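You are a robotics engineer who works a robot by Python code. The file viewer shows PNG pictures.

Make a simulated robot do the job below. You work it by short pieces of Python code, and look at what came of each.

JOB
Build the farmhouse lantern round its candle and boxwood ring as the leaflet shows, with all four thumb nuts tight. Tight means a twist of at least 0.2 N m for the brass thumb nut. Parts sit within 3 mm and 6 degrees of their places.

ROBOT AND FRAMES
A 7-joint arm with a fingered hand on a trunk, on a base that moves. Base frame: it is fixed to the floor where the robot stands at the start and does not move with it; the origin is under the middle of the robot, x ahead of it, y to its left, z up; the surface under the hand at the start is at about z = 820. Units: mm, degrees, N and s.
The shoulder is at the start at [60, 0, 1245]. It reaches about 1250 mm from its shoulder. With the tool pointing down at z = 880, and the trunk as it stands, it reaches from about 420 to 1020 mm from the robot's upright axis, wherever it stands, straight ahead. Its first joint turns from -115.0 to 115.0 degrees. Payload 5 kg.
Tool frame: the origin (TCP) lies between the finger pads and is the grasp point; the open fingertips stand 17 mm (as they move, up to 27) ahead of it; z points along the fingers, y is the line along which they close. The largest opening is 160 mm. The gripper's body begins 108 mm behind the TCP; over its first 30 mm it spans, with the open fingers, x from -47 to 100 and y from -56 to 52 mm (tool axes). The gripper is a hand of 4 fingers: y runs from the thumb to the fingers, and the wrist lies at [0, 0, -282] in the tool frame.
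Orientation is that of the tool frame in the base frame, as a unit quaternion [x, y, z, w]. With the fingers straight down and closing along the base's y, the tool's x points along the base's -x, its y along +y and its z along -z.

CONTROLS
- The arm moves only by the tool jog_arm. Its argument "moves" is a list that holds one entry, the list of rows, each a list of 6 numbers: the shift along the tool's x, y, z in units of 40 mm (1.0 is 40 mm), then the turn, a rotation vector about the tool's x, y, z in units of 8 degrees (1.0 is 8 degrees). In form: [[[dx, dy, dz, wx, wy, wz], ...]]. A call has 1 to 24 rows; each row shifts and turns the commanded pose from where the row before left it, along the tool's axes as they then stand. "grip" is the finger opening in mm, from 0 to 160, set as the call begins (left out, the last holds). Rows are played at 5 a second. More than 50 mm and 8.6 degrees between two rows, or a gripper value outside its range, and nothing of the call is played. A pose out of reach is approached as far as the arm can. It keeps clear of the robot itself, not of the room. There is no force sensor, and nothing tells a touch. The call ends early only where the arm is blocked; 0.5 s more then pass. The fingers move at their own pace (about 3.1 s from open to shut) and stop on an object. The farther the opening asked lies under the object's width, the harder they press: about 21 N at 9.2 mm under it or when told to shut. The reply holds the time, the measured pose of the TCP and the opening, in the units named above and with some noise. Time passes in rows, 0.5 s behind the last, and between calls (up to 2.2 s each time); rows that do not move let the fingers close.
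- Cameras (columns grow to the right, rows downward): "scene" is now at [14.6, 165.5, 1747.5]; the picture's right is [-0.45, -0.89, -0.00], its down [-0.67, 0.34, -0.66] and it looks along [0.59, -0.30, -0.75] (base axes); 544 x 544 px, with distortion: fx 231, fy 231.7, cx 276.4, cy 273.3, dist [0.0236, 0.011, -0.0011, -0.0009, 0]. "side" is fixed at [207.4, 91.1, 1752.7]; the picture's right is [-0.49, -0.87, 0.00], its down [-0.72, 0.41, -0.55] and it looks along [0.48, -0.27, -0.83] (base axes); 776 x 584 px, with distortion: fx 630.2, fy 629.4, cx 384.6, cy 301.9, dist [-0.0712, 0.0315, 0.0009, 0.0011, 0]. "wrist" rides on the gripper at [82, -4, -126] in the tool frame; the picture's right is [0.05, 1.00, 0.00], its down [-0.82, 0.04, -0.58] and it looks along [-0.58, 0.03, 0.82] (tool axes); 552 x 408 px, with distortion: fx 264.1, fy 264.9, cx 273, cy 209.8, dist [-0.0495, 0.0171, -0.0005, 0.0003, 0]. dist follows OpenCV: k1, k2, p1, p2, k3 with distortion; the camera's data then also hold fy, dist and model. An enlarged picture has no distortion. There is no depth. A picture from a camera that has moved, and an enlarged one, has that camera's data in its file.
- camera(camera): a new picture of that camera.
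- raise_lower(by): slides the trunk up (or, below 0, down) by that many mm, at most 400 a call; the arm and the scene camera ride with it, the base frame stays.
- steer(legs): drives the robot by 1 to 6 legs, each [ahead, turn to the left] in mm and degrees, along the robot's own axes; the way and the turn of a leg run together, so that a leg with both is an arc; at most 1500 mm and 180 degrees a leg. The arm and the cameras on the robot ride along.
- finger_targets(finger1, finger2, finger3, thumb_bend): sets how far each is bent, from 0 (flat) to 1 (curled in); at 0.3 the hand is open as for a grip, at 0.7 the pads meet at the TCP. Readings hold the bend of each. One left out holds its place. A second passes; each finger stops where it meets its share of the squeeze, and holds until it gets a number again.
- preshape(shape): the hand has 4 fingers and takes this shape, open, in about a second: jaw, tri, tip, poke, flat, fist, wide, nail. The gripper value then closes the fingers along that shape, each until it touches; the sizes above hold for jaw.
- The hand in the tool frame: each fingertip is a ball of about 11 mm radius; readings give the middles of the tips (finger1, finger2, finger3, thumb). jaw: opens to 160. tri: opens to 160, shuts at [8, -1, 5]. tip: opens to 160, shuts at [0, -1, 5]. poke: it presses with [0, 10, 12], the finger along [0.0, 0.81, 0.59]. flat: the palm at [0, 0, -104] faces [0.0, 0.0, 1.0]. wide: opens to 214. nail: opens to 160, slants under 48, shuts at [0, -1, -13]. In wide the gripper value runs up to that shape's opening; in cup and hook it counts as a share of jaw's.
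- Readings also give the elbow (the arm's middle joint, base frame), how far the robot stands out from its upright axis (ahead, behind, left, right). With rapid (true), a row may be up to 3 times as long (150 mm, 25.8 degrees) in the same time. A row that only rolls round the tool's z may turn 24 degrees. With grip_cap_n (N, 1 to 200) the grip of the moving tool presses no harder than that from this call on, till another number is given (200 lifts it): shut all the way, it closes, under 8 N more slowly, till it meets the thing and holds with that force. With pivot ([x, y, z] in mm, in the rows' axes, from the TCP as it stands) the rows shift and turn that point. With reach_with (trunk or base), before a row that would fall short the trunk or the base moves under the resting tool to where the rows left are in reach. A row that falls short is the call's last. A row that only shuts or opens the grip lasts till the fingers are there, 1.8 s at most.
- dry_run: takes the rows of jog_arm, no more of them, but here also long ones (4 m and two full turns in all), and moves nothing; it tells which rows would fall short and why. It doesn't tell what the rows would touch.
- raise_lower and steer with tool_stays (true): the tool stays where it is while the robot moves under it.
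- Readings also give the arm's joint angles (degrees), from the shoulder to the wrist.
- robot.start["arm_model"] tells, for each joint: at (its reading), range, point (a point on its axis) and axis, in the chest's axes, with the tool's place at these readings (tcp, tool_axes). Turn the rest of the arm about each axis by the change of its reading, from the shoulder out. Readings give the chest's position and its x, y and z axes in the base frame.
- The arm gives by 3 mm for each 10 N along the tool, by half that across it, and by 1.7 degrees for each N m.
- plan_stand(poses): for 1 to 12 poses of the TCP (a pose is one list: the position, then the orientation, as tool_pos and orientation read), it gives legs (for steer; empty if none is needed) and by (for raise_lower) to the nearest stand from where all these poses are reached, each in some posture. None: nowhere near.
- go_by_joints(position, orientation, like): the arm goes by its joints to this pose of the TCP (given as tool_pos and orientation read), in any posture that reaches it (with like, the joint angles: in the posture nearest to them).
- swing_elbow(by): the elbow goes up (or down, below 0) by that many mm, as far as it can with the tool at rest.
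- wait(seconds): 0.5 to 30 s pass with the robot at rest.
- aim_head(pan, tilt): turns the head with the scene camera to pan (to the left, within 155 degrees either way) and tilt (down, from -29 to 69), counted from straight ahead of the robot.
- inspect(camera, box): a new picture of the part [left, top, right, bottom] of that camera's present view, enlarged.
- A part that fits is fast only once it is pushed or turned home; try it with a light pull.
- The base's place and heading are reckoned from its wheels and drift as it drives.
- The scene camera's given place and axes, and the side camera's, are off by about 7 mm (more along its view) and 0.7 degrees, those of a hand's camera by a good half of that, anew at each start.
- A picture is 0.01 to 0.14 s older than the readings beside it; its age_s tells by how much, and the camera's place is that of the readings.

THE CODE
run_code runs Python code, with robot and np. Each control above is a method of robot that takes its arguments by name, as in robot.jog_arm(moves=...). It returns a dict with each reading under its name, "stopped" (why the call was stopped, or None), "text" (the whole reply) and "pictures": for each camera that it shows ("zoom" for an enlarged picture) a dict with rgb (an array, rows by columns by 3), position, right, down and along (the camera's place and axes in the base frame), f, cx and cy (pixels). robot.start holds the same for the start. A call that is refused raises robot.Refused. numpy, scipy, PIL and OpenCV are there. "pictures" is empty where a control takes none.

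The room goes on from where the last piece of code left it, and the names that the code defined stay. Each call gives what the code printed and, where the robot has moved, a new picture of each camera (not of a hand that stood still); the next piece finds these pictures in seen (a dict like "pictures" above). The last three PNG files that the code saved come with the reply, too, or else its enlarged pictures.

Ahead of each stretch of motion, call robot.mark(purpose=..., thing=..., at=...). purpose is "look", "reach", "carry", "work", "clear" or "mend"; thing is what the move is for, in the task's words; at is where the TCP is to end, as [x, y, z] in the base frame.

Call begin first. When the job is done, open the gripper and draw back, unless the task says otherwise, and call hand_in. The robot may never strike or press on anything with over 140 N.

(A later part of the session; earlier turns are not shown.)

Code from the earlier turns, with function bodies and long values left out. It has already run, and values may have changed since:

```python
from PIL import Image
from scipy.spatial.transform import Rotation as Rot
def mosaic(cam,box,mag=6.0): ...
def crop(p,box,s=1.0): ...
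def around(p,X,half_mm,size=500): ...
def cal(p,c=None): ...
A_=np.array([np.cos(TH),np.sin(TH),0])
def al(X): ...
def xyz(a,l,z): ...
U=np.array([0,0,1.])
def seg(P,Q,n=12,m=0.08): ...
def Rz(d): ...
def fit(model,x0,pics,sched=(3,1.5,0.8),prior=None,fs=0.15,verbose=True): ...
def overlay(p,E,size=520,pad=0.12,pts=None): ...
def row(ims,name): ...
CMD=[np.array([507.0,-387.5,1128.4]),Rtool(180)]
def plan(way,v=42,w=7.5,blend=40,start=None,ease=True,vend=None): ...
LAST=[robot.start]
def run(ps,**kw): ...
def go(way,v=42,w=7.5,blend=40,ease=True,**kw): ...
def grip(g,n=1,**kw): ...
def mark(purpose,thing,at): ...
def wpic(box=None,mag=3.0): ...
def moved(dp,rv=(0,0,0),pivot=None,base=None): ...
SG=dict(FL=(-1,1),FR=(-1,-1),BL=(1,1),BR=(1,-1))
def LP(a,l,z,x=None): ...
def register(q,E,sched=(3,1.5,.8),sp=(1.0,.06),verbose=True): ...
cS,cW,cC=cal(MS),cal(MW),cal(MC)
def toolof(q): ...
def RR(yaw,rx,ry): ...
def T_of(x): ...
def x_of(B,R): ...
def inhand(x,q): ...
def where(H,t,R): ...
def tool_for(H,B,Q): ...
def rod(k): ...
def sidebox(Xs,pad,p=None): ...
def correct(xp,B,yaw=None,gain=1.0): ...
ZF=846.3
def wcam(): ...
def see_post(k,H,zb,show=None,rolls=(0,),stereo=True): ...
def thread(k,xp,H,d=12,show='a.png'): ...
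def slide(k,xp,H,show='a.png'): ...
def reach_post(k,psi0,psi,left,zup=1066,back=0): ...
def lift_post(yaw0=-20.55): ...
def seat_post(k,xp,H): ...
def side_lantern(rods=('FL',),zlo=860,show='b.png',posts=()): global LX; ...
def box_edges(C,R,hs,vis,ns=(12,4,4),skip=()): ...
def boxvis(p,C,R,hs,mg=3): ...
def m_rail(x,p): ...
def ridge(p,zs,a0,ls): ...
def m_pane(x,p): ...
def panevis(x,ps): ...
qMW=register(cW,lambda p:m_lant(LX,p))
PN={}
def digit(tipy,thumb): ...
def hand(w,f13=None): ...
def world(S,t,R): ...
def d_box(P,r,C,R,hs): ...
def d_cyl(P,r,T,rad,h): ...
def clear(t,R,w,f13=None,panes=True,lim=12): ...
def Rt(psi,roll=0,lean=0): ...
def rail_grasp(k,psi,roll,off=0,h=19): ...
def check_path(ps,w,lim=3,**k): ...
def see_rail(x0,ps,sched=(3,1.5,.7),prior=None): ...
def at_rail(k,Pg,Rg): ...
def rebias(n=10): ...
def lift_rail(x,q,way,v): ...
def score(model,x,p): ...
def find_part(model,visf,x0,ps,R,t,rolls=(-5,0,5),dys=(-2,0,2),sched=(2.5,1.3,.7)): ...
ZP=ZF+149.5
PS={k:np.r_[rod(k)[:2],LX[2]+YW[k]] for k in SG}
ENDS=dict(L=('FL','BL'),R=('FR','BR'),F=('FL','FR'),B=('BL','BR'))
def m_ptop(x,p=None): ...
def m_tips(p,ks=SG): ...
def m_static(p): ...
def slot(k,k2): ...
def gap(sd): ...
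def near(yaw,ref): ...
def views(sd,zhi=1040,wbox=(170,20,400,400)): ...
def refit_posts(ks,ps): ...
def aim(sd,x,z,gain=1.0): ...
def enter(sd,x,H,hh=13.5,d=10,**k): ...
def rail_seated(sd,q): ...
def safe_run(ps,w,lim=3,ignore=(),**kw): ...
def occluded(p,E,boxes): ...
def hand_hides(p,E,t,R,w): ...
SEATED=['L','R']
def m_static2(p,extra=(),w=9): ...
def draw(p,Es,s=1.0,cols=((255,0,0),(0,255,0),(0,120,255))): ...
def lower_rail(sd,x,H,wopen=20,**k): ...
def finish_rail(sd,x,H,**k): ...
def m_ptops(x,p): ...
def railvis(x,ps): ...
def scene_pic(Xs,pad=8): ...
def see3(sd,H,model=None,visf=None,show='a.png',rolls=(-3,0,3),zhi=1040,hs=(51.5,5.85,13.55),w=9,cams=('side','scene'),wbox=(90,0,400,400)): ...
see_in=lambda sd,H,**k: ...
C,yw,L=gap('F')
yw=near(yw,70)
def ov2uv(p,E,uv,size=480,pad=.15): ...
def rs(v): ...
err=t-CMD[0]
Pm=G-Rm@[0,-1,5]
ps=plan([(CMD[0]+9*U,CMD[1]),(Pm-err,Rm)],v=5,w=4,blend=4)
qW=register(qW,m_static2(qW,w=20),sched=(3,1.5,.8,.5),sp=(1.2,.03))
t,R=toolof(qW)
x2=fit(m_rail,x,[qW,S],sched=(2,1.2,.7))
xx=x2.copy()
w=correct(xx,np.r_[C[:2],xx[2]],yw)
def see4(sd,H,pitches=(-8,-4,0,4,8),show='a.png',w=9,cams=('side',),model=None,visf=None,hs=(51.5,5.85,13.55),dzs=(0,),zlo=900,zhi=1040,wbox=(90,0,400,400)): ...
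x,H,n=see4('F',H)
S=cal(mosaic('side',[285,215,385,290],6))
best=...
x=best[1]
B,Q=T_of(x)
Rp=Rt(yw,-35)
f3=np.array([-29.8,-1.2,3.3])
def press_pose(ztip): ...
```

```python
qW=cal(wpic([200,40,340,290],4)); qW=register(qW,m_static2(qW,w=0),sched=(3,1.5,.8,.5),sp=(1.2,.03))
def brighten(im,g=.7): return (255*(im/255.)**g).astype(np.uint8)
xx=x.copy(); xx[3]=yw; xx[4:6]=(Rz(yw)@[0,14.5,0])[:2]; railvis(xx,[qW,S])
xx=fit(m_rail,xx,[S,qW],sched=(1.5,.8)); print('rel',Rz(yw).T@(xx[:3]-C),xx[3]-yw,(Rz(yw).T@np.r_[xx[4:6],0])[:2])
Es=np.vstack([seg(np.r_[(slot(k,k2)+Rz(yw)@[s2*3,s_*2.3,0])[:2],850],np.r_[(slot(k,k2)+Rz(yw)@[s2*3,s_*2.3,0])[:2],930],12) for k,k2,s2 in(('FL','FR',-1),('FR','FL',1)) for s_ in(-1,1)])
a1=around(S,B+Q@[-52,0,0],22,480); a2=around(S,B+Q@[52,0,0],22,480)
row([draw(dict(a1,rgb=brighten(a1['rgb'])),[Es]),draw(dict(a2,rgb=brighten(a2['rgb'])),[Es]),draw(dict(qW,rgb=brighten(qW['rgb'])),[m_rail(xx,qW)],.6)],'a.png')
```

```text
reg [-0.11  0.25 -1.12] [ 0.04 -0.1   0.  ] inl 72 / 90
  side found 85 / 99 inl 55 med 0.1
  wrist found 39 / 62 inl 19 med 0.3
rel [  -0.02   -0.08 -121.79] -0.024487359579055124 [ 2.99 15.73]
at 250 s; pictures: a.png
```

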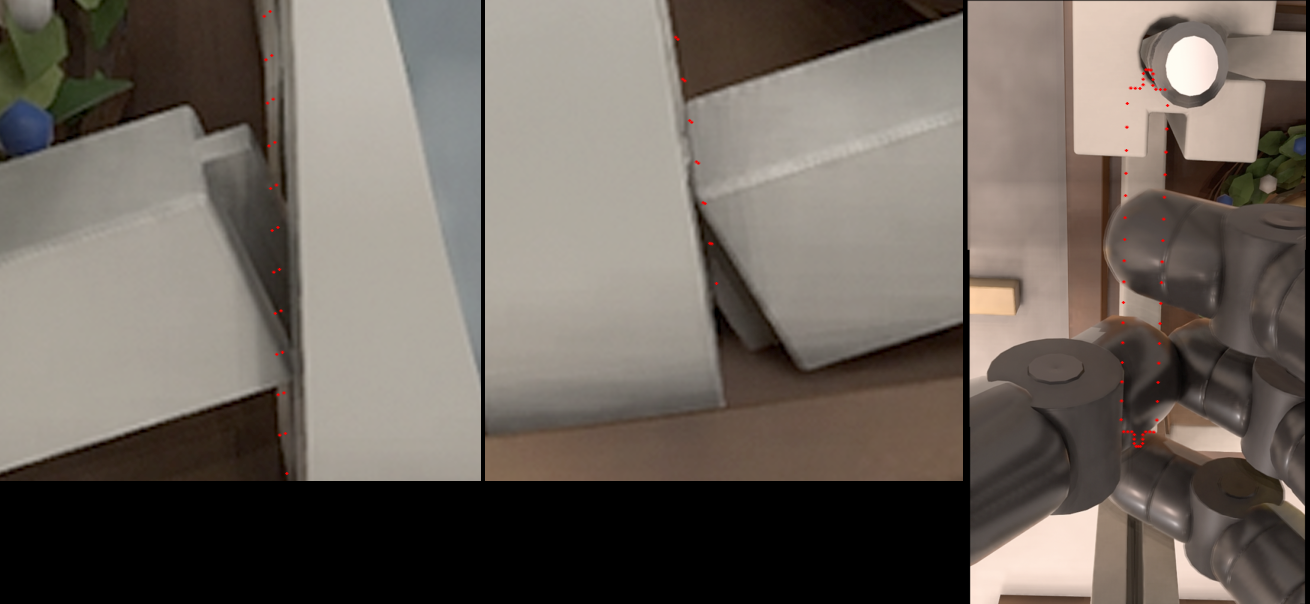

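```python
t,R=toolof(qW); err=t-CMD[0]; print(al(err))
mark('mend','rail',press_pose(890))
Rh=Rt(yw,-22)
ps=plan([(press_pose(935)-err,Rh),(press_pose(915)-err,Rp),(press_pose(890)-err,Rp)],v=[12,10,3],w=6,blend=[8,3,0])
c=check_path([(p+err,R_) for p,R_ in ps],0,10,f13=-1); print(c); assert min(c.values())>2
run(ps); print(LAST[0]['fingertips'])
S=cal(mosaic('side',[285,215,395,295],6)); Wv=cal(wpic([150,40,400,330],2.2))
xs=rail_seated('F',S); row([overlay(S,m_rail(xs,S),560,.4),overlay(Wv,m_rail(rail_seated('F',Wv),Wv),560,.3)],'a.png')
```

```text
[-1.26  0.03  0.99]
{'postFR': 4.9, 'candle': 8.4}
 t 253.7 al [848.94 132.11 894.8 ] err(al) [-0.56 -2.07  2.4 ] rot [-0.23 -0.43 -0.32] w 0.0 J [  7  51  -6 105  12 -11  -1] stop None
[[29.4, 5.1, 4.7], [0.5, 9.9, 7.8], [-31.3, 4.8, 5.9], [-0.2, -7.6, 3.0]]
at 254 s; pictures: scene, wrist, side, a.png
```

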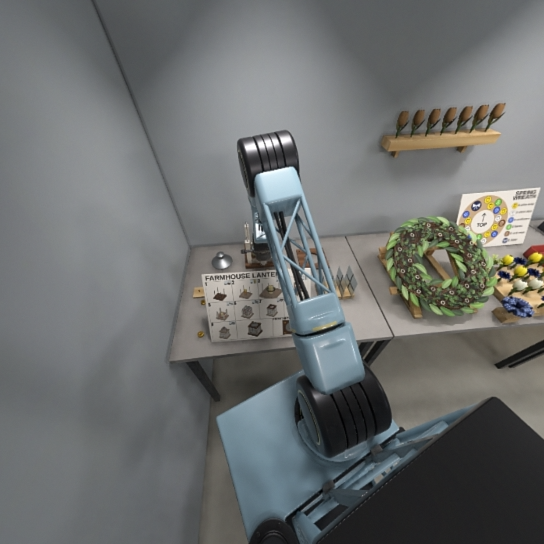

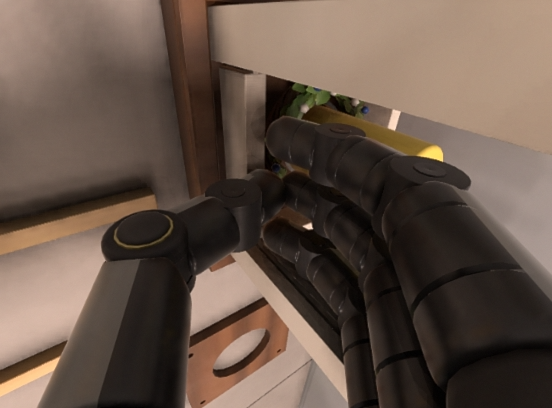

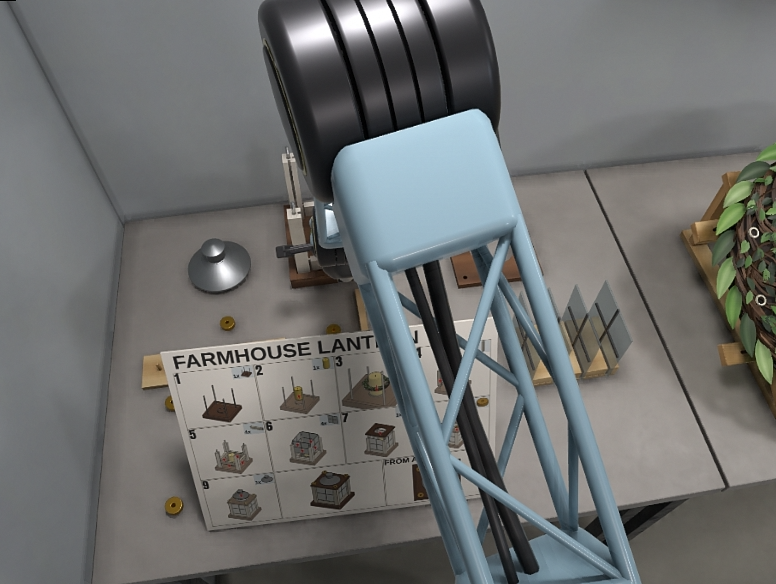

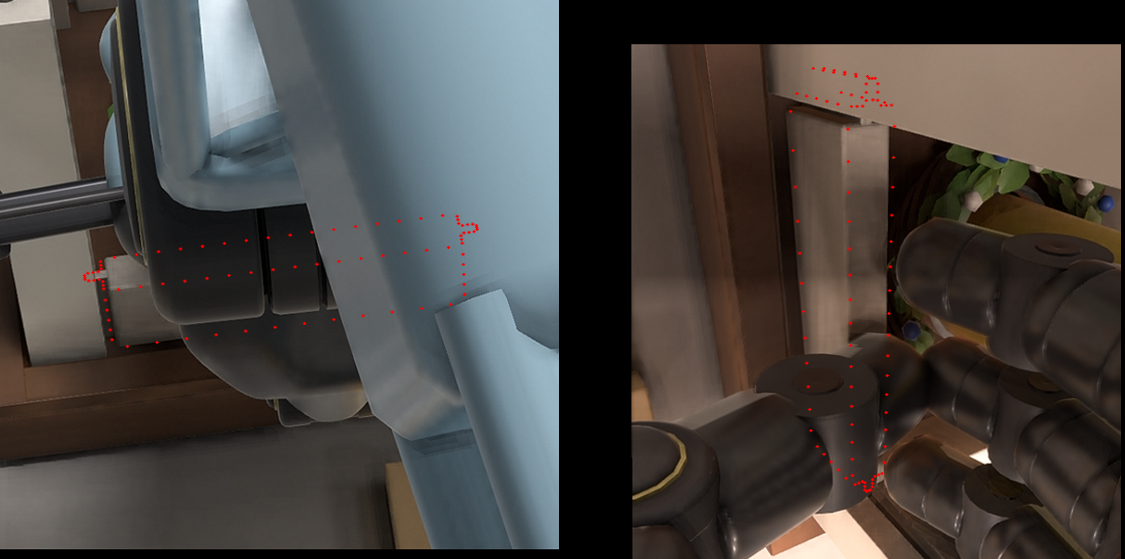

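```python
P1=CMD[0]-Rp[:,2]*45; P2=xyz(775,95,1030)
mark('clear','rail',P2)
ps=plan([(P1,Rp),(P2,Rt(85,-12))],v=[16,30],w=6,blend=20); c=check_path(ps,6,10); print(c); assert min(c.values(),default=9)>2
run(ps,grip=14)
qW=cal(wpic([230,0,552,260],3)); qW=register(qW,m_static2(qW,w=14),sched=(3,1.5,.8,.5),sp=(1.2,.03))
xs=rail_seated('F',qW); Image.fromarray(draw(qW,[m_rail(xs,qW)],.8)).save('a.png')
x=fit(m_rail,xs,[qW],sched=(1.5,.8)); print('rel',Rz(yw).T@(x[:3]-xs[:3]),near(x[3],yw)-yw,(Rz(yw).T@np.r_[x[4:6],0])[:2])
```

```text
{'candle': 6.5, 'postFR': -5.0, 'rodFR': 6.3}
Traceback (most recent call last):
  File "code103", line 4, in <module>
    ps=plan([(P1,Rp),(P2,Rt(85,-12))],v=[16,30],w=6,blend=20); c=check_path(ps,6,10); print(c); assert min(c.values(),default=9)>2
                                                                                                       ^^^^^^^^^^^^^^^^^^^^^^^^^^^
AssertionError
at 254 s; pictures: none, as the robot has not moved
```

```python
P1=CMD[0]-Rp[:,2]*45; P2=xyz(772,133,1020)
mark('clear','rail',P2)
ps=plan([(P1,Rp),(P2,Rt(yw,-14))],v=[16,30],w=6,blend=20); c=check_path(ps,6,10); print(c); assert min(c.values(),default=9)>2
run(ps,grip=14)
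qW=cal(wpic([230,0,552,260],3)); qW=register(qW,m_static2(qW,w=14),sched=(3,1.5,.8,.5),sp=(1.2,.03))
xs=rail_seated('F',qW); Image.fromarray(draw(qW,[m_rail(xs,qW)],.8)).save('a.png')
x=fit(m_rail,xs,[qW],sched=(1.5,.8)); print('rel',Rz(yw).T@(x[:3]-xs[:3]),near(x[3],yw)-yw,(Rz(yw).T@np.r_[x[4:6],0])[:2])
```

```text
{'candle': 6.5, 'postFR': 4.8}
 t 256.5 al [ 770.85  132.12 1021.5 ] err(al) [-1.15 -0.88  1.5 ] rot [-0.27 -0.25 -0.05] w 12.7 J [  2  37 -12 104  11  26   0] stop None
 reg [-0.13 -1.6  -0.79] [0.27 0.11 0.24] inl 140 / 177
  wrist found 61 / 99 inl 46 med 0.09
rel [-0.58 -0.38 -0.56] -0.5236287208789463 [-0.11  3.05]
at 257 s; pictures: scene, wrist, side, a.png
```

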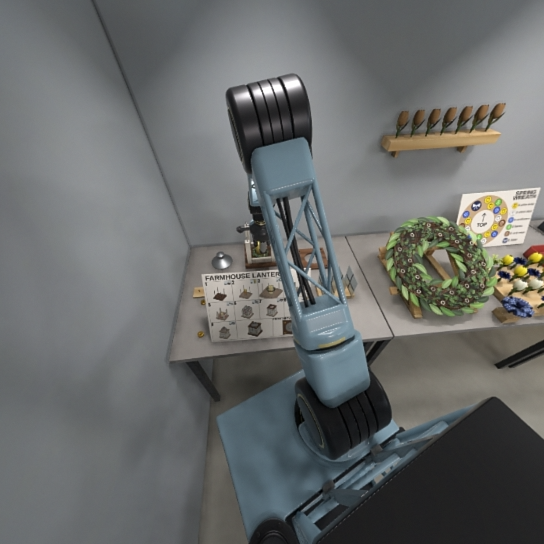

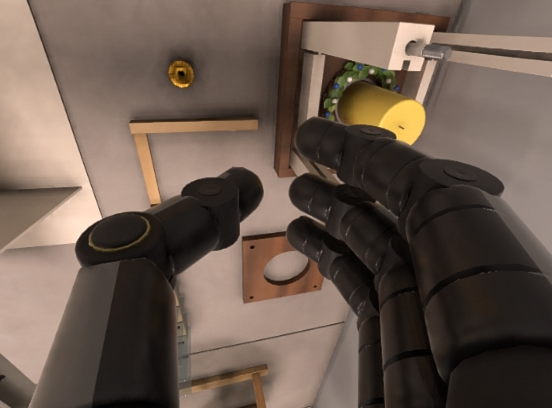

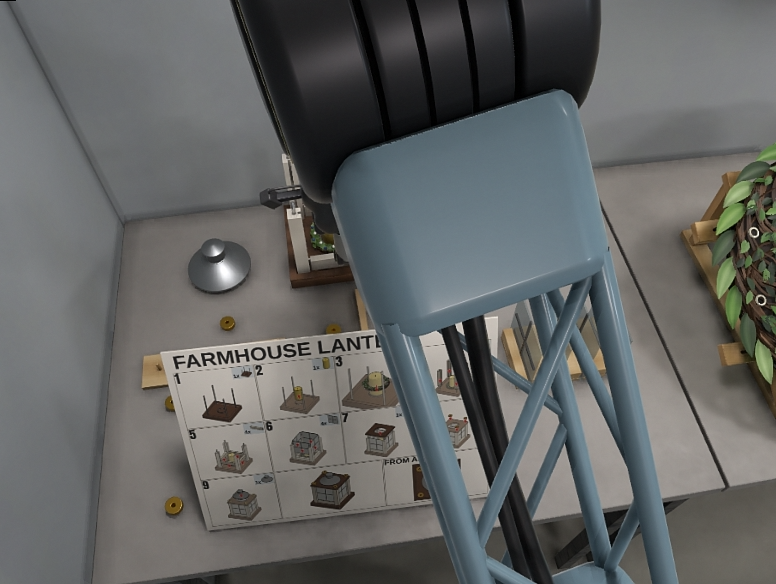

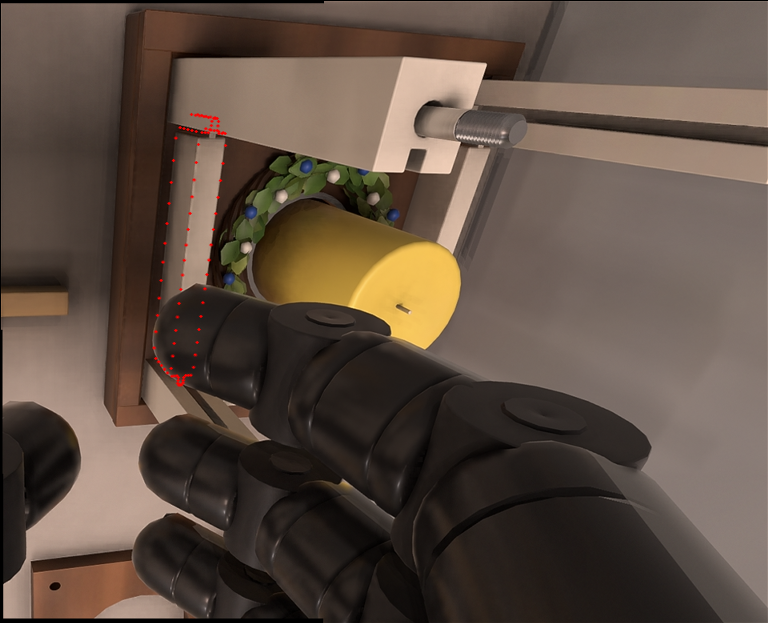

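```python
S=cal(mosaic('side',[285,215,385,290],6)); xs=rail_seated('F',S)
x=fit(m_rail,xs,[S],sched=(2,1.2,.7),prior=lambda v:[(Rz(yw).T@(v[:3]-xs[:3]))[1]*3,(v[3]-xs[3])*3]); print('rel',Rz(yw).T@(x[:3]-xs[:3]),(Rz(yw).T@np.r_[x[4:6],0])[:2])
PD=np.array([57.0,1.45,60.0,2.0,2.5,50.0]) # half w, half t, half h, bar half width, bar half thickness, bar half length
def m_pane(x,p,lo=None):
    d=x[6:] if len(x)>6 else PD; C=np.array(x[:3]); R=RR(*x[3:6]); P=lambda a,b,c:C+R@np.array([a,b,c]); E=[]; vis=p['_pv']; lo=p.get('_lo',-d[2])
    for s_ in(-1,1):
        E+=[seg(P(e*4,s_*d[1],d[2]),P(e*d[0],s_*d[1],d[2]),8,.06) for e in(-1,1)]
        for e in(-1,1):
            if vis[(0,e)] or vis[(1,s_)]: E.append(seg(P(e*d[0],s_*d[1],lo),P(e*d[0],s_*d[1],d[2]),14,.03))
        if vis[(1,s_)]:
            if lo==-d[2]: E.append(seg(P(-d[0],s_*d[1],-d[2]),P(d[0],s_*d[1],-d[2]),14,.04))
            for e in(-1,1):
                E+=[seg(P(e*d[3],s_*d[4],4),P(e*d[3],s_*d[4],d[2]),5),seg(P(e*d[3],s_*d[4],lo),P(e*d[3],s_*d[4],-4),5)]
                E+=[seg(P(4*k,s_*d[4],e*d[3]),P(k*d[5],s_*d[4],e*d[3]),5) for k in(-1,1)]
    for e in(-1,1):
        E+=[seg(P(e*d[0],-d[1],d[2]),P(e*d[0],d[1],d[2]),3,.25),seg(P(e*d[3],-d[4],d[2]),P(e*d[3],d[4],d[2]),3,.25),seg(P(-d[3],e*d[4],d[2]),P(d[3],e*d[4],d[2]),3,.25)]
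        if vis[(0,e)] and lo==-d[2]: E.append(seg(P(e*d[0],-d[1],-d[2]),P(e*d[0],d[1],-d[2]),4,.25))
    return np.vstack(E)
def panevis(x,ps):
    for p in ps: p['_pv']=boxvis(p,np.array(x[:3]),RR(*x[3:6]),PD[:3],3)
x0=np.r_[PN['pane4'],PD]; ps=[cS,qMW]; panevis(x0,ps)
for p in ps: p['_lo']=-30
x4=fit(m_pane,x0,ps,sched=(2,1.2,.6),prior=lambda v:[(v[7]-1.45)*5,(v[11]-50)*5]); print(al(x4[:3]),x4[3:])
row([overlay(S,m_rail(xs,S),420,.1)]+[overlay(p,m_pane(x4,p),420,.1) for p in ps],'a.png')
```

```text
side found 41 / 84 inl 39 med 0.08
rel [-1.59  0.    0.41] [-0.75  0.57]
  side found 119 / 132 inl 115 med 0.04
  wrist found 128 / 132 inl 124 med 0.06
[ 623.24 -271.56  889.05] [-20.69   1.27  -0.4   56.48   1.39  59.59   2.04   1.47  50.  ]
at 257 s; pictures: a.png
```

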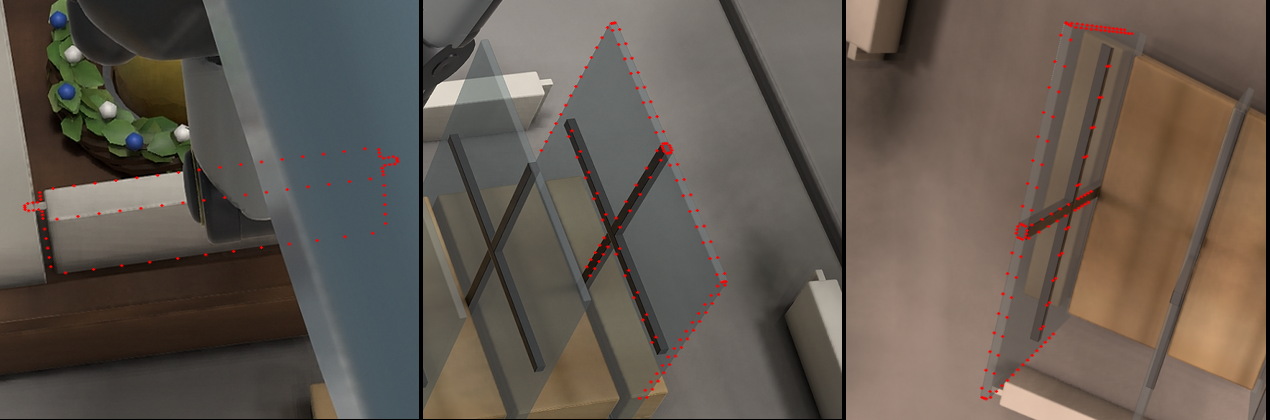

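```python
SEATED.append('F'); PD=np.array([56.5,1.4,59.6,2.0,1.7,50.0]); HH=59.6
def pane_grasp(k,roll,depth=11):
    x=PN[k]; R=Rt(159.45,roll); B=np.r_[x[:2],948.6-depth]
    return B-R@[0,-1,5],R
def clear_other(t,R,w,k,lim=10): 
    c=clear(t,R,w,lim=lim); c.pop(k,None); return c
for roll in (-6,-3,0):
    Pg,Rg=pane_grasp('pane1',roll); print(roll,clear_other(Pg,Rg,16,'pane1'),clear_other(Pg,Rg,2,'pane1'))
```

```text
-6 {'pane2': 1.3} {'pane2': 3.6}
-3 {'pane2': 3.2} {'pane2': 5.3}
0 {'pane2': 5.2} {'pane2': 7.2}
at 257 s; pictures: none, as the robot has not moved
```

```python
def fit_rack_pane(k,ps,x0=None,lo=-30):
    best=None
    for tl in (-1.4,0,1.4):
        x1=(PN[k] if x0 is None else x0).copy(); x1[4:6]=(Rz(-20.55)@[tl,0,0])[:2]; x1[:3]=np.r_[xyz(623.2,{'pane1':-131.6,'pane2':-178.7,'pane3':-225.7,'pane4':-272.7}[k]-np.radians(tl)*50,889)]
        panevis(x1,ps)
        for p in ps: p['_lo']=lo
        x=fit(m_pane,x1,ps,sched=(1.5,1,.6),verbose=False); n=[score(m_pane,x,p) for p in ps]
        if best is None or sum(n)>sum(best[0]): best=(n,x)
    n,x=best; B,Q=T_of(x); print(k,n,al(x[:3]),round(x[3],2),(Rz(-20.55).T@np.r_[x[4:6],0])[:2],'top',al(B+Q[:,2]*HH)); return x
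for k in PN: PN[k]=fit_rack_pane(k,[cS,qMW])
def pane_grasp(k,roll,depth=10):
    B,Q=T_of(PN[k]); R=Rt(180+PN[k][3],roll); return B+Q[:,2]*(HH-depth)-R@[0,-1,5],R
def reach_pane(k,roll,way,v,blend):
    Pg,Rg=pane_grasp(k,roll); mark('reach','pane',Pg)
    ps=plan(way(Pg,Rg)+[(Pg+18*U,Rg),(Pg,Rg)],v=v+[22,8],w=8,blend=blend+[8,0])
    c={}
    for t,R in ps:
        for a,b in clear_other(t,R,16,k,8).items(): c[a]=min(b,c.get(a,99))
    print(c); assert min(c.values(),default=9)>1.5
    run(ps,grip=16)
    q=cal(wpic([215,20,345,290],3)); t,R=toolof(q); q['_lo']=-25; x0=PN[k].copy(); x0[:3]+=t-Pg
    x=find_part(m_pane,panevis,x0,[q],R,t,rolls=(-1.5,0,1.5),dys=(-2,0,2)); B,Q=T_of(x); d=R.T@(B+Q[:,2]*(HH-10)-t); print('  grip point in tool',d); return q,x,d
q,x,d=reach_pane('pane1',-3,lambda Pg,Rg:[(xyz(745,20,1045),Rt(100,-8)),(Pg+70*U+25*A_,Rt(150,-3)),(Pg+45*U,Rg)],[34,36,22],[40,20,10])
row([overlay(q,m_pane(x,q),500)],'a.png')
```

```text
pane1 [110, 119] [ 622.2  -134.15  889.34] -20.6 [-1.15 -0.13] top [ 622.06 -132.96  948.92]
pane2 [95, 122] [ 622.49 -179.13  889.45] -20.63 [-1.22 -0.04] top [ 622.44 -177.86  949.04]
pane3 [110, 122] [ 622.77 -224.11  889.32] -20.63 [-1.16  0.04] top [ 622.8  -222.9   948.91]
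pane4 [113, 122] [ 623.33 -271.79  889.03] -20.62 [ 1.15 -0.04] top [ 623.3  -272.99  948.62]
{'pane2': 1.8}
 t 260.6 al [ 620.82 -133.06  943.7 ] err(al) [-1.26 -0.63 -0.27] rot [ 0.1  -0.36 -0.17] w 13.8 J [ 48  38  13 115 -10  28 -98] stop None
  inl [112] / [132] at [ 623.37 -133.09  888.5 ] yaw -20.69 tilt [-1.18 -0.4 ]
  grip point in tool [-1.7  -0.73  6.31]
at 261 s; pictures: scene, wrist, side, a.png
```

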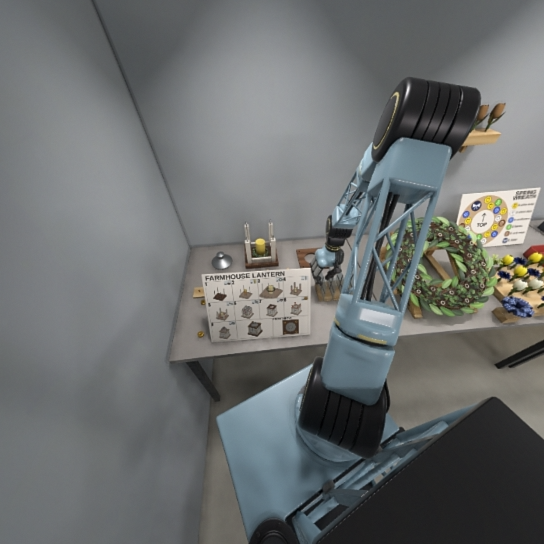

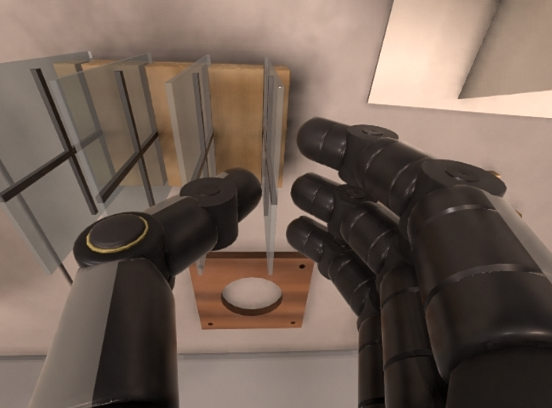

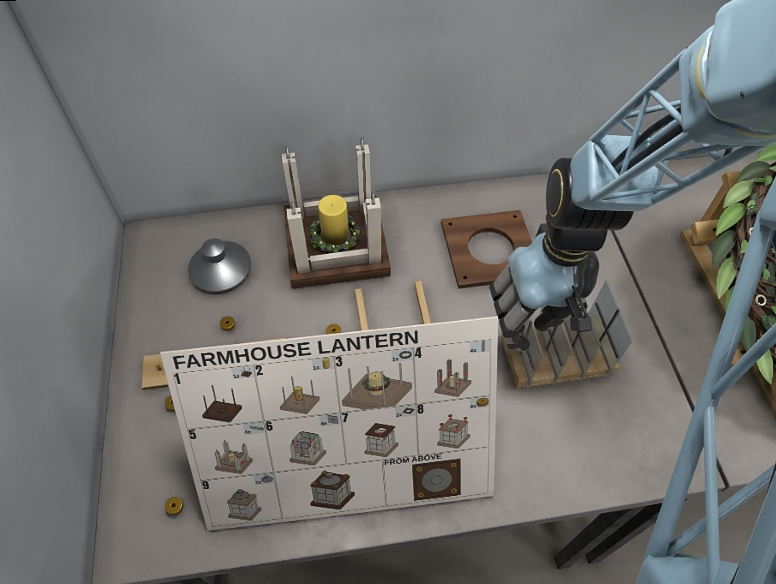

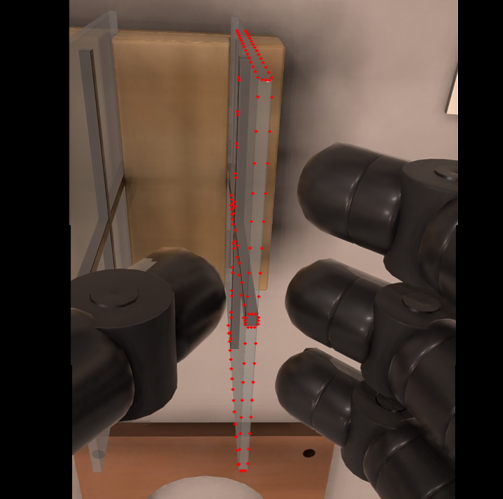

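```python
S2=cal(mosaic('side',[275,130,405,295],6)); refit_posts(SG,[S2]); print({sd:round(gap(sd)[2],2) for sd in 'LRFB'})
for sd in 'FB':
    xs=rail_seated(sd,S2); xr_=fit(m_rail,xs,[S2],sched=(2,1.2,.7),prior=lambda v:[(Rz(xs[3]).T@(v[:3]-xs[:3]))[1]*3,(v[3]-xs[3])*3],verbose=False); print(sd,Rz(xs[3]).T@(xr_[:3]-xs[:3]),(Rz(xs[3]).T@np.r_[xr_[4:6],0])[:2])
def lift_pane(x,q):
    H=inhand(x,q); grip(0); grip(0,2)
    r=go([moved(35*U),moved(198*U+25*A_)],v=[12,34],blend=15); print(r['fingertips'])
    q=cal(wpic([215,0,345,290],3)); t,R=toolof(q); x=find_part(m_pane,panevis,where(H,t,R),[q],R,t,rolls=(-6,-4.5,-3,-1.5,0,1.5,3,4.5,6),dys=(-1.5,0,1.5)); H=inhand(x,q); print('  in hand',H[0]); return q,x,H
mark('carry','pane',LP(0,64,990))
q,x,H=lift_pane(x,q); PN.pop('pane1')
row([overlay(q,m_pane(x,q),500),crop(S2,[0,0,S2['rgb'].shape[1],S2['rgb'].shape[0]],.5)['rgb']],'a.png')
```

```text
post FL off rod [-0.47  0.43] yaw -0.05 inl [44]
  post FR off rod [ 0.47 -0.36] yaw -0.72 inl [46]
  post BL off rod [0.27 0.07] yaw -0.1 inl [50]
  post BR off rod [ 0.4  -0.53] yaw -0.05 inl [49]
{'L': np.float64(112.74), 'R': np.float64(111.93), 'F': np.float64(112.81), 'B': np.float64(112.61)}
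F [1.32 0.01 0.31] [ 0.96 -0.3 ]
B [0.71 0.01 1.26] [ 1.   -0.06]
 t 261.7 al [ 620.69 -133.    943.3 ] err(al) [-1.39 -0.58 -0.67] rot [ 0.1  -0.36 -0.17] w 0.0 J [ 48  38  13 115 -10  28 -98] stop None
   tips [[30.1, 8.5, 7.3], [0.3, 9.3, 5.9], [-28.9, 9.3, 7.5], [-0.4, -11.4, 3.7]] bend [0.7, 0.7, 0.7, 0.7]
 t 262.2 al [ 620.78 -132.96  943.3 ] err(al) [-1.3  -0.54 -0.67] rot [-0.01 -0.39 -0.17] w 0.0 J [ 48  38  13 115 -10  28 -98] stop None
   tips [[29.7, 8.8, 6.2], [0.3, 9.3, 5.9], [-28.9, 9.3, 7.5], [-0.4, -11.4, 3.7]] bend [0.71, 0.71, 0.7, 0.7]
 t 264.6 al [ 644.2  -132.01 1142.7 ] err(al) [-2.88  0.41  0.73] rot [-0.04 -0.27 -0.28] w 0.0 J [  51   23   18  108   -5   50 -101] stop None
[[29.7, 8.8, 6.2], [0.3, 9.3, 5.9], [-30.7, 8.5, 7.0], [-0.4, -11.4, 3.7]]
  inl [103] / [150] at [ 644.42 -133.48 1088.23] yaw -21.21 tilt [-2.89  0.74]
  in hand [-0.3  -4.76 54.52]
at 265 s; pictures: scene, wrist, side, a.png
```

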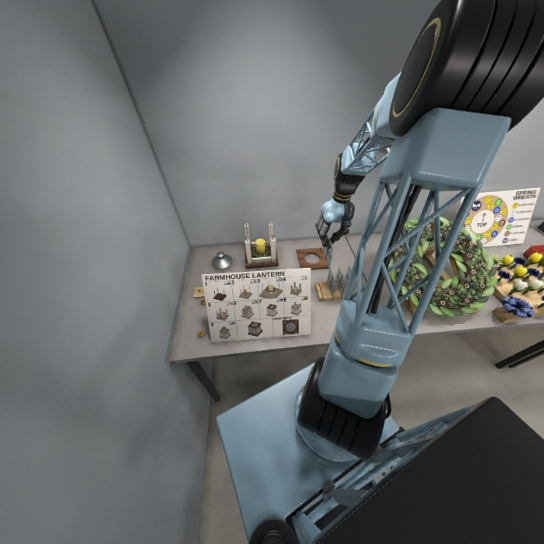

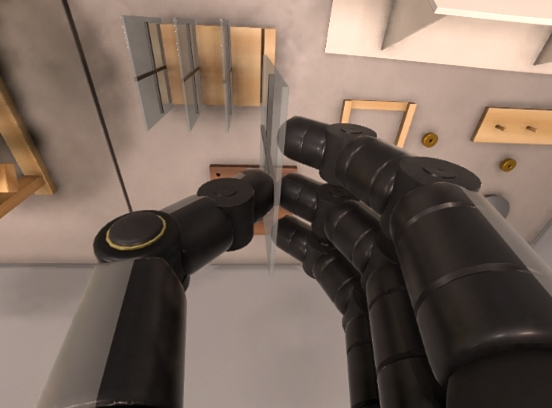

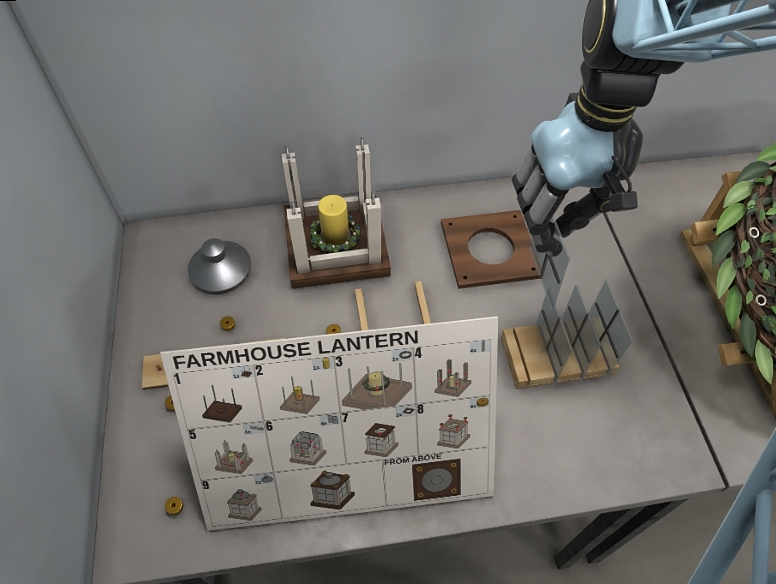

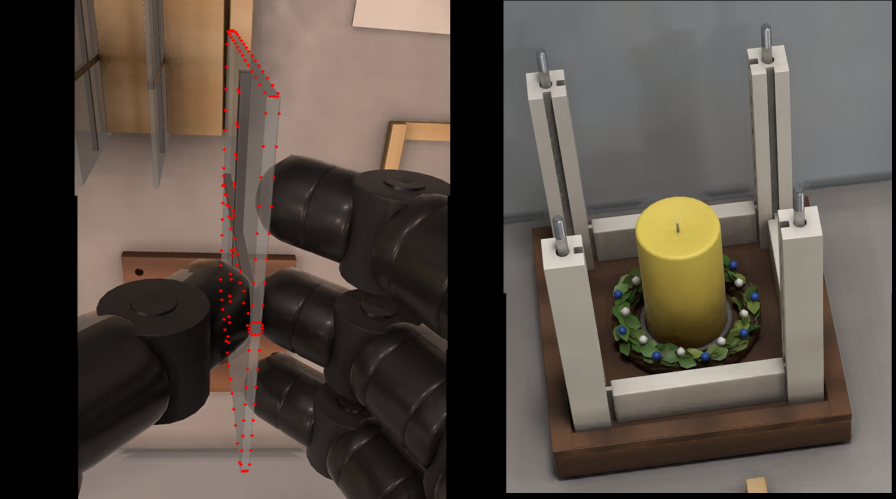

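```python
def ends(sd,R):
    a,b=ENDS[sd]; return (a,b) if (rod(a)-rod(b))@R[:,0]>0 else (b,a)   # first: under the wrist camera
def pane_target(sd,x,h,pitch=0,shift=0,R=None):
    A,Bk=ends(sd,CMD[1] if R is None else R); C,yw,L=gap(sd); yw=near(yw,x[3]); e=slot(A,Bk)-slot(Bk,A); e/=np.linalg.norm(e)
    D=Rot.from_rotvec(np.radians(pitch)*np.cross(U,e)).as_matrix(); Q=D@Rz(yw); corner=C+e*(56.5+shift)+h*U
    return corner-D@(56.5*e-HH*U),Q
def corners(sd,x):
    A,Bk=ends(sd,CMD[1]); B,Q=T_of(x); out=[]
    for k,k2 in ((A,Bk),(Bk,A)):
        s_=slot(k,k2); e=s_-slot(k2,k); e/=np.linalg.norm(e); c=B+Q@[56.5*np.sign(Q[:,0]@e),0,-HH]; n_=np.cross(U,slot(A,Bk)-slot(Bk,A)); n_/=np.linalg.norm(n_)
        out.append([2-(c-s_)@e,(c-s_)@n_,c[2]-ZP])
    return np.array(out)
def to_pose(x,B1,Q1):
    B0,Q0=T_of(x); return moved(B1-B0,np.degrees(Rot.from_matrix(Q1@Q0.T).as_rotvec()),B0)
def see_pane(sd,H,show='a.png',cams=('side',),wide=False,zc=None):
    qW=cal(wpic([110,0,400,400],3)); t,R=toolof(qW); x0=where(H,t,R)
    qW=register(qW,m_static2(qW,[(x0[:3],RR(*x0[3:6]),[56.5,1.8,HH])],0),sched=(3,1.5,.8,.5),sp=(1.2,.03)); ps=[qW]
    t,R=toolof(qW); x0=where(H,t,R); B,Q=T_of(x0); Xs=[B+Q@[a*57,0,b*HH] for a in(-1,1) for b in(-1,1)]+[np.r_[rod(k)[:2],985] for k in ENDS[sd]]
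    if 'side' in cams: ps.append(cal(mosaic('side',sidebox(Xs,10),6)))
    if 'scene' in cams: ps.append(scene_pic([np.r_[rod(k)[:2],z] for k in SG for z in (830,1120)]))
    best=None; starts=[(a,b,dz) for a in ((-3,-2,-1,0,1,2,3) if wide else (-1,0,1)) for b,dz in ((0,0),(-1.5,0),(1.5,0),(0,2.5))]
    for a,b,dz in starts:
        D=Rot.from_rotvec(np.radians(a)*R[:,0]+np.radians(b)*R[:,1]).as_matrix(); Cp=t+R@[0,0,5.]; x1=x_of(Cp+D@(B-Cp)+dz*U,D@Q); panevis(x1,ps)
        x=fit(m_pane,x1,ps,sched=(1.5,.9,.6),verbose=False); n=[score(m_pane,x,p) for p in ps]
        if best is None or sum(n)>sum(best[0]): best=(n,x)
    n,x=best; panevis(x,ps); x=fit(m_pane,x,ps,sched=(.6,),verbose=False); C,yw,L=gap(sd); yw=near(yw,x[3]); co=corners(sd,x)
    print('  tool-cmd',al(t-CMD[0]),'inl',n,'tilt',(Rz(yw).T@np.r_[x[4:6],0])[:2],'slip',al(x[:3]-x0[:3]),'\n  corners (gap,across,height)',co[0],co[1])
    if show:
        ims=[overlay(p,np.vstack([m_pane(x,p)]+[m_ptop(PS[k]) for k in ENDS[sd]]),520,.05) for p in ps]; row(ims,show)
    return x,inhand(x,qW),co
def carry_pane(sd,x,H,turn=0,via=None):
    Rf=Rz(turn)@CMD[1]; xf=x.copy(); xf[3]+=turn; B1,Q1=pane_target(sd,xf,6,1.5,R=Rf); B0=x[:3]; Bt=B1+27*U
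    off=(B0-B1)*[1,1,0]; off=off/np.linalg.norm(off)
    way=[tool_for(H,np.r_[(Bt+off*60)[:2],Bt[2]+2],Q1),tool_for(H,Bt,Q1),tool_for(H,B1,Q1)]
    safe_run(plan(way,v=[38,24,10],blend=[30,8,0]),0)
carry_pane('L',x,H)
x,H,co=see_pane('L',H,wide=True)
```

```text
clearances {}
 t 268.3 al [ 906.87  204.15 1118.3 ] err(al) [-1.23 -0.34  0.79] rot [ 0.19 -0.28  0.03] w 0.0 J [ 20  51  18  63 -10  64 -75] stop None
 reg [-0.72  0.21  0.16] [0.01 0.01 0.02] inl 278 / 298
  tool-cmd [-1.51  0.45  1.64] inl [103, 114] tilt [-0.11 -1.74] slip [ 0.08 -0.28 -0.07] 
  corners (gap,across,height) [ 0.96 -0.15  7.36] [ 2.82 -0.28 10.79]
at 268 s; pictures: scene, wrist, side, a.png
```

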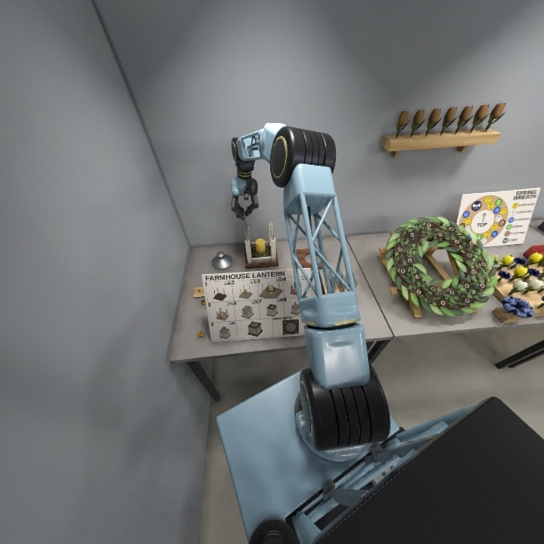

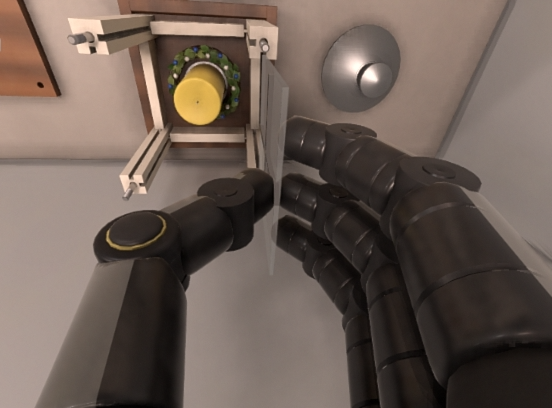

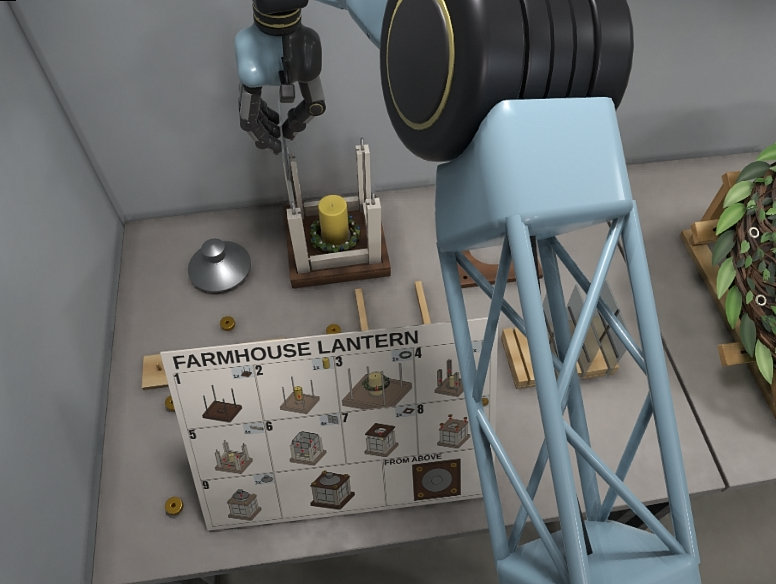

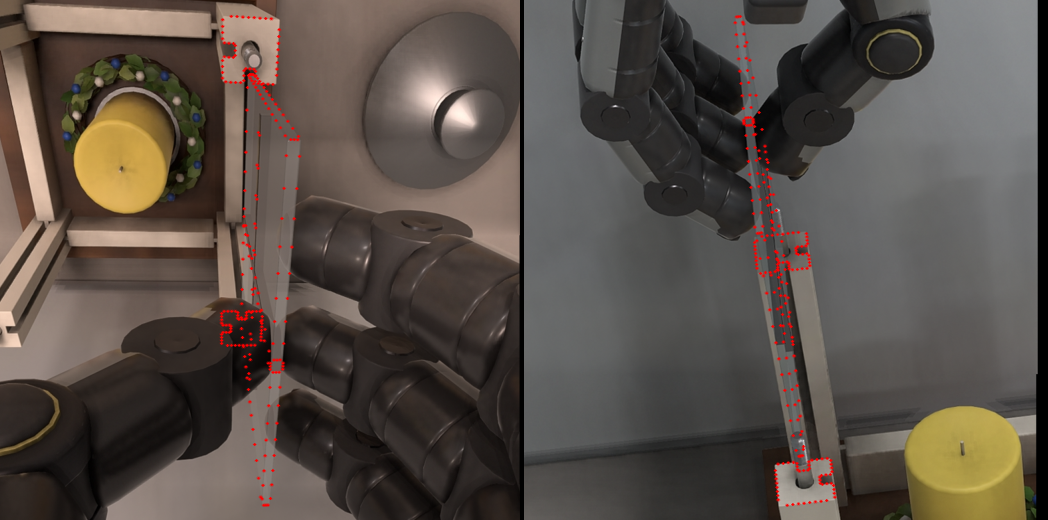

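```python
def step_pane(sd,x,co,dz,which=0,**k):
    """shift so that the leading corner(s) are centred, and sink by dz"""
    A,Bk=ends(sd,CMD[1]); e=slot(A,Bk)-slot(Bk,A); e/=np.linalg.norm(e); n_=np.cross(U,e)
    along=(co[0,0]-co[1,0])/2; across=-(co[0,1] if which==0 else (co[0,1]+2*co[1,1])/3); yawc=-np.degrees((co[0,1]-co[1,1])/113)
    B,Q=T_of(x); piv=B+Q@[56.5*np.sign(Q[:,0]@e),0,-HH]
    if abs(yawc)<.15: yawc=0
    elif which==1: across=-co[0,1]
    w=moved(along*e+across*n_,(0,0,yawc),piv); free=max(0.,min(dz,co[which,2]-1.2))
    go([(w[0]-free*U,w[1]),(w[0]-dz*U,w[1])],v=[3,2.5],w=1,blend=0,ease=False)
def insert_pane(sd,x,H,co,**k):
    step_pane(sd,x,co,co[0,2]+2.2,0); x,H,co=see_pane(sd,H,None,**k); assert co[0,2]<-1.2,'first corner'
    step_pane(sd,x,co,co[1,2]+4.0,1); x,H,co=see_pane(sd,H,'a.png',**k); assert co[1,2]<-2.6 and co[0,2]<-4,'second corner'
    return x,H,co
x,H,co=insert_pane('L',x,H,co)
```

```text
t 269.4 al [ 908.52  202.64 1109.  ] err(al) [-0.51 -1.71  1.05] rot [ 0.19 -0.28  0.03] w 0.0 J [ 20  51  18  63 -10  64 -75] stop None
 reg [-0.39  1.09  0.63] [ 0.05 -0.11  0.05] inl 270 / 289
  tool-cmd [-1.29 -0.09  2.16] inl [105, 105] tilt [-0.12 -2.18] slip [ 0.38 -0.03  0.01] 
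  corners (gap,across,height) [ 2.97  0.02 -2.09] [0.85 0.97 2.21]
 t 270.5 al [ 905.99  203.39 1103.  ] err(al) [-1.98 -1.42  1.26] rot [ 0.16 -0.19  0.02] w 0.0 J [ 20  52  18  63 -10  63 -75] stop None
 reg [-0.52 -0.08 -1.95] [-0.02 -0.06  0.06] inl 275 / 290
  tool-cmd [-1.95 -0.46  1.03] inl [104, 112] tilt [-0.1  -1.99] slip [ 0.01  0.11 -0.71] 
  corners (gap,across,height) [ 1.06  0.22 -9.96] [ 2.74  0.28 -6.04]
at 270 s; pictures: scene, wrist, side, a.png
```

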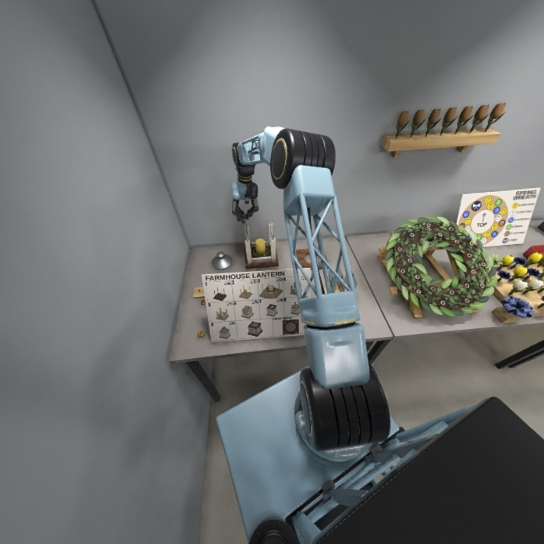

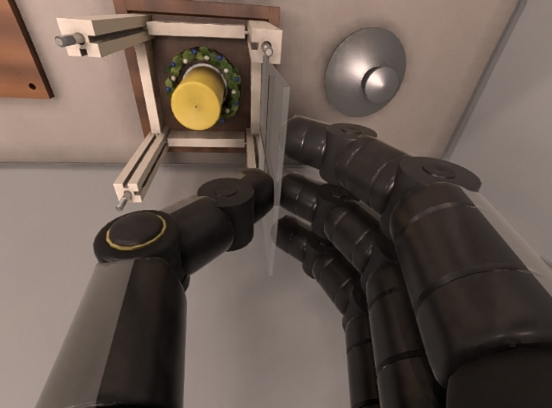

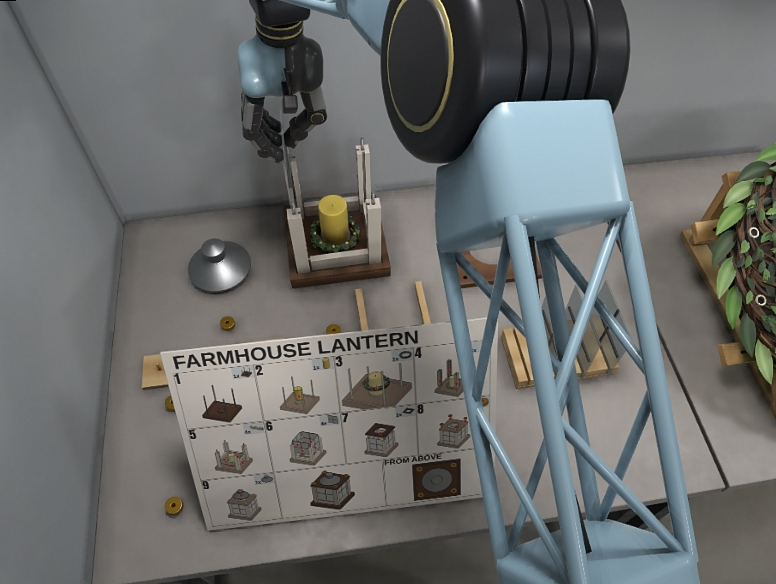

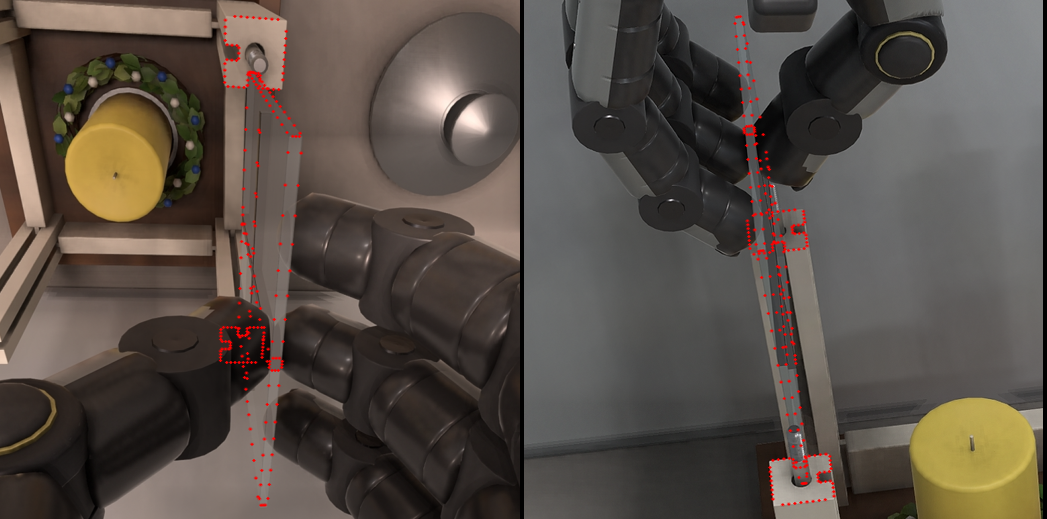

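```python
ZR=ZF+27.1
def slide_pane(sd,x,H,**k):
    B1,Q1=pane_target(sd,x,-26); w1=to_pose(x,B1,Q1); dz=(ZP-26)-(ZR-0.6)
    go([w1,(w1[0]-(dz-8)*U,w1[1]),(w1[0]-dz*U,w1[1])],v=[6,13,4],w=.8,blend=4); print(LAST[0]['fingertips'])
    return see_pane(sd,H,'a.png',**k)
x,H,co=slide_pane('L',x,H)
```

```text
t 273.4 al [911.73 203.77 989.9 ] err(al) [-1.04 -1.12  3.11] rot [-0.26 -0.49  0.07] w 0.0 J [ 19  60  17  62 -11  58 -75] stop None
[[29.7, 8.8, 6.2], [0.3, 9.3, 5.9], [-30.7, 8.5, 7.0], [-0.4, -11.4, 3.7]]
 reg [-0.33  1.72  0.16] [-0.1  -0.04  0.01] inl 202 / 211
  tool-cmd [-1.21 -0.96  1.8 ] inl [91, 60] tilt [-0.02  0.5 ] slip [-1.2   0.17  2.17] 
  corners (gap,across,height) [   0.99    0.8  -119.63] [   2.75    0.87 -120.61]
at 273 s; pictures: scene, wrist, side, a.png
```

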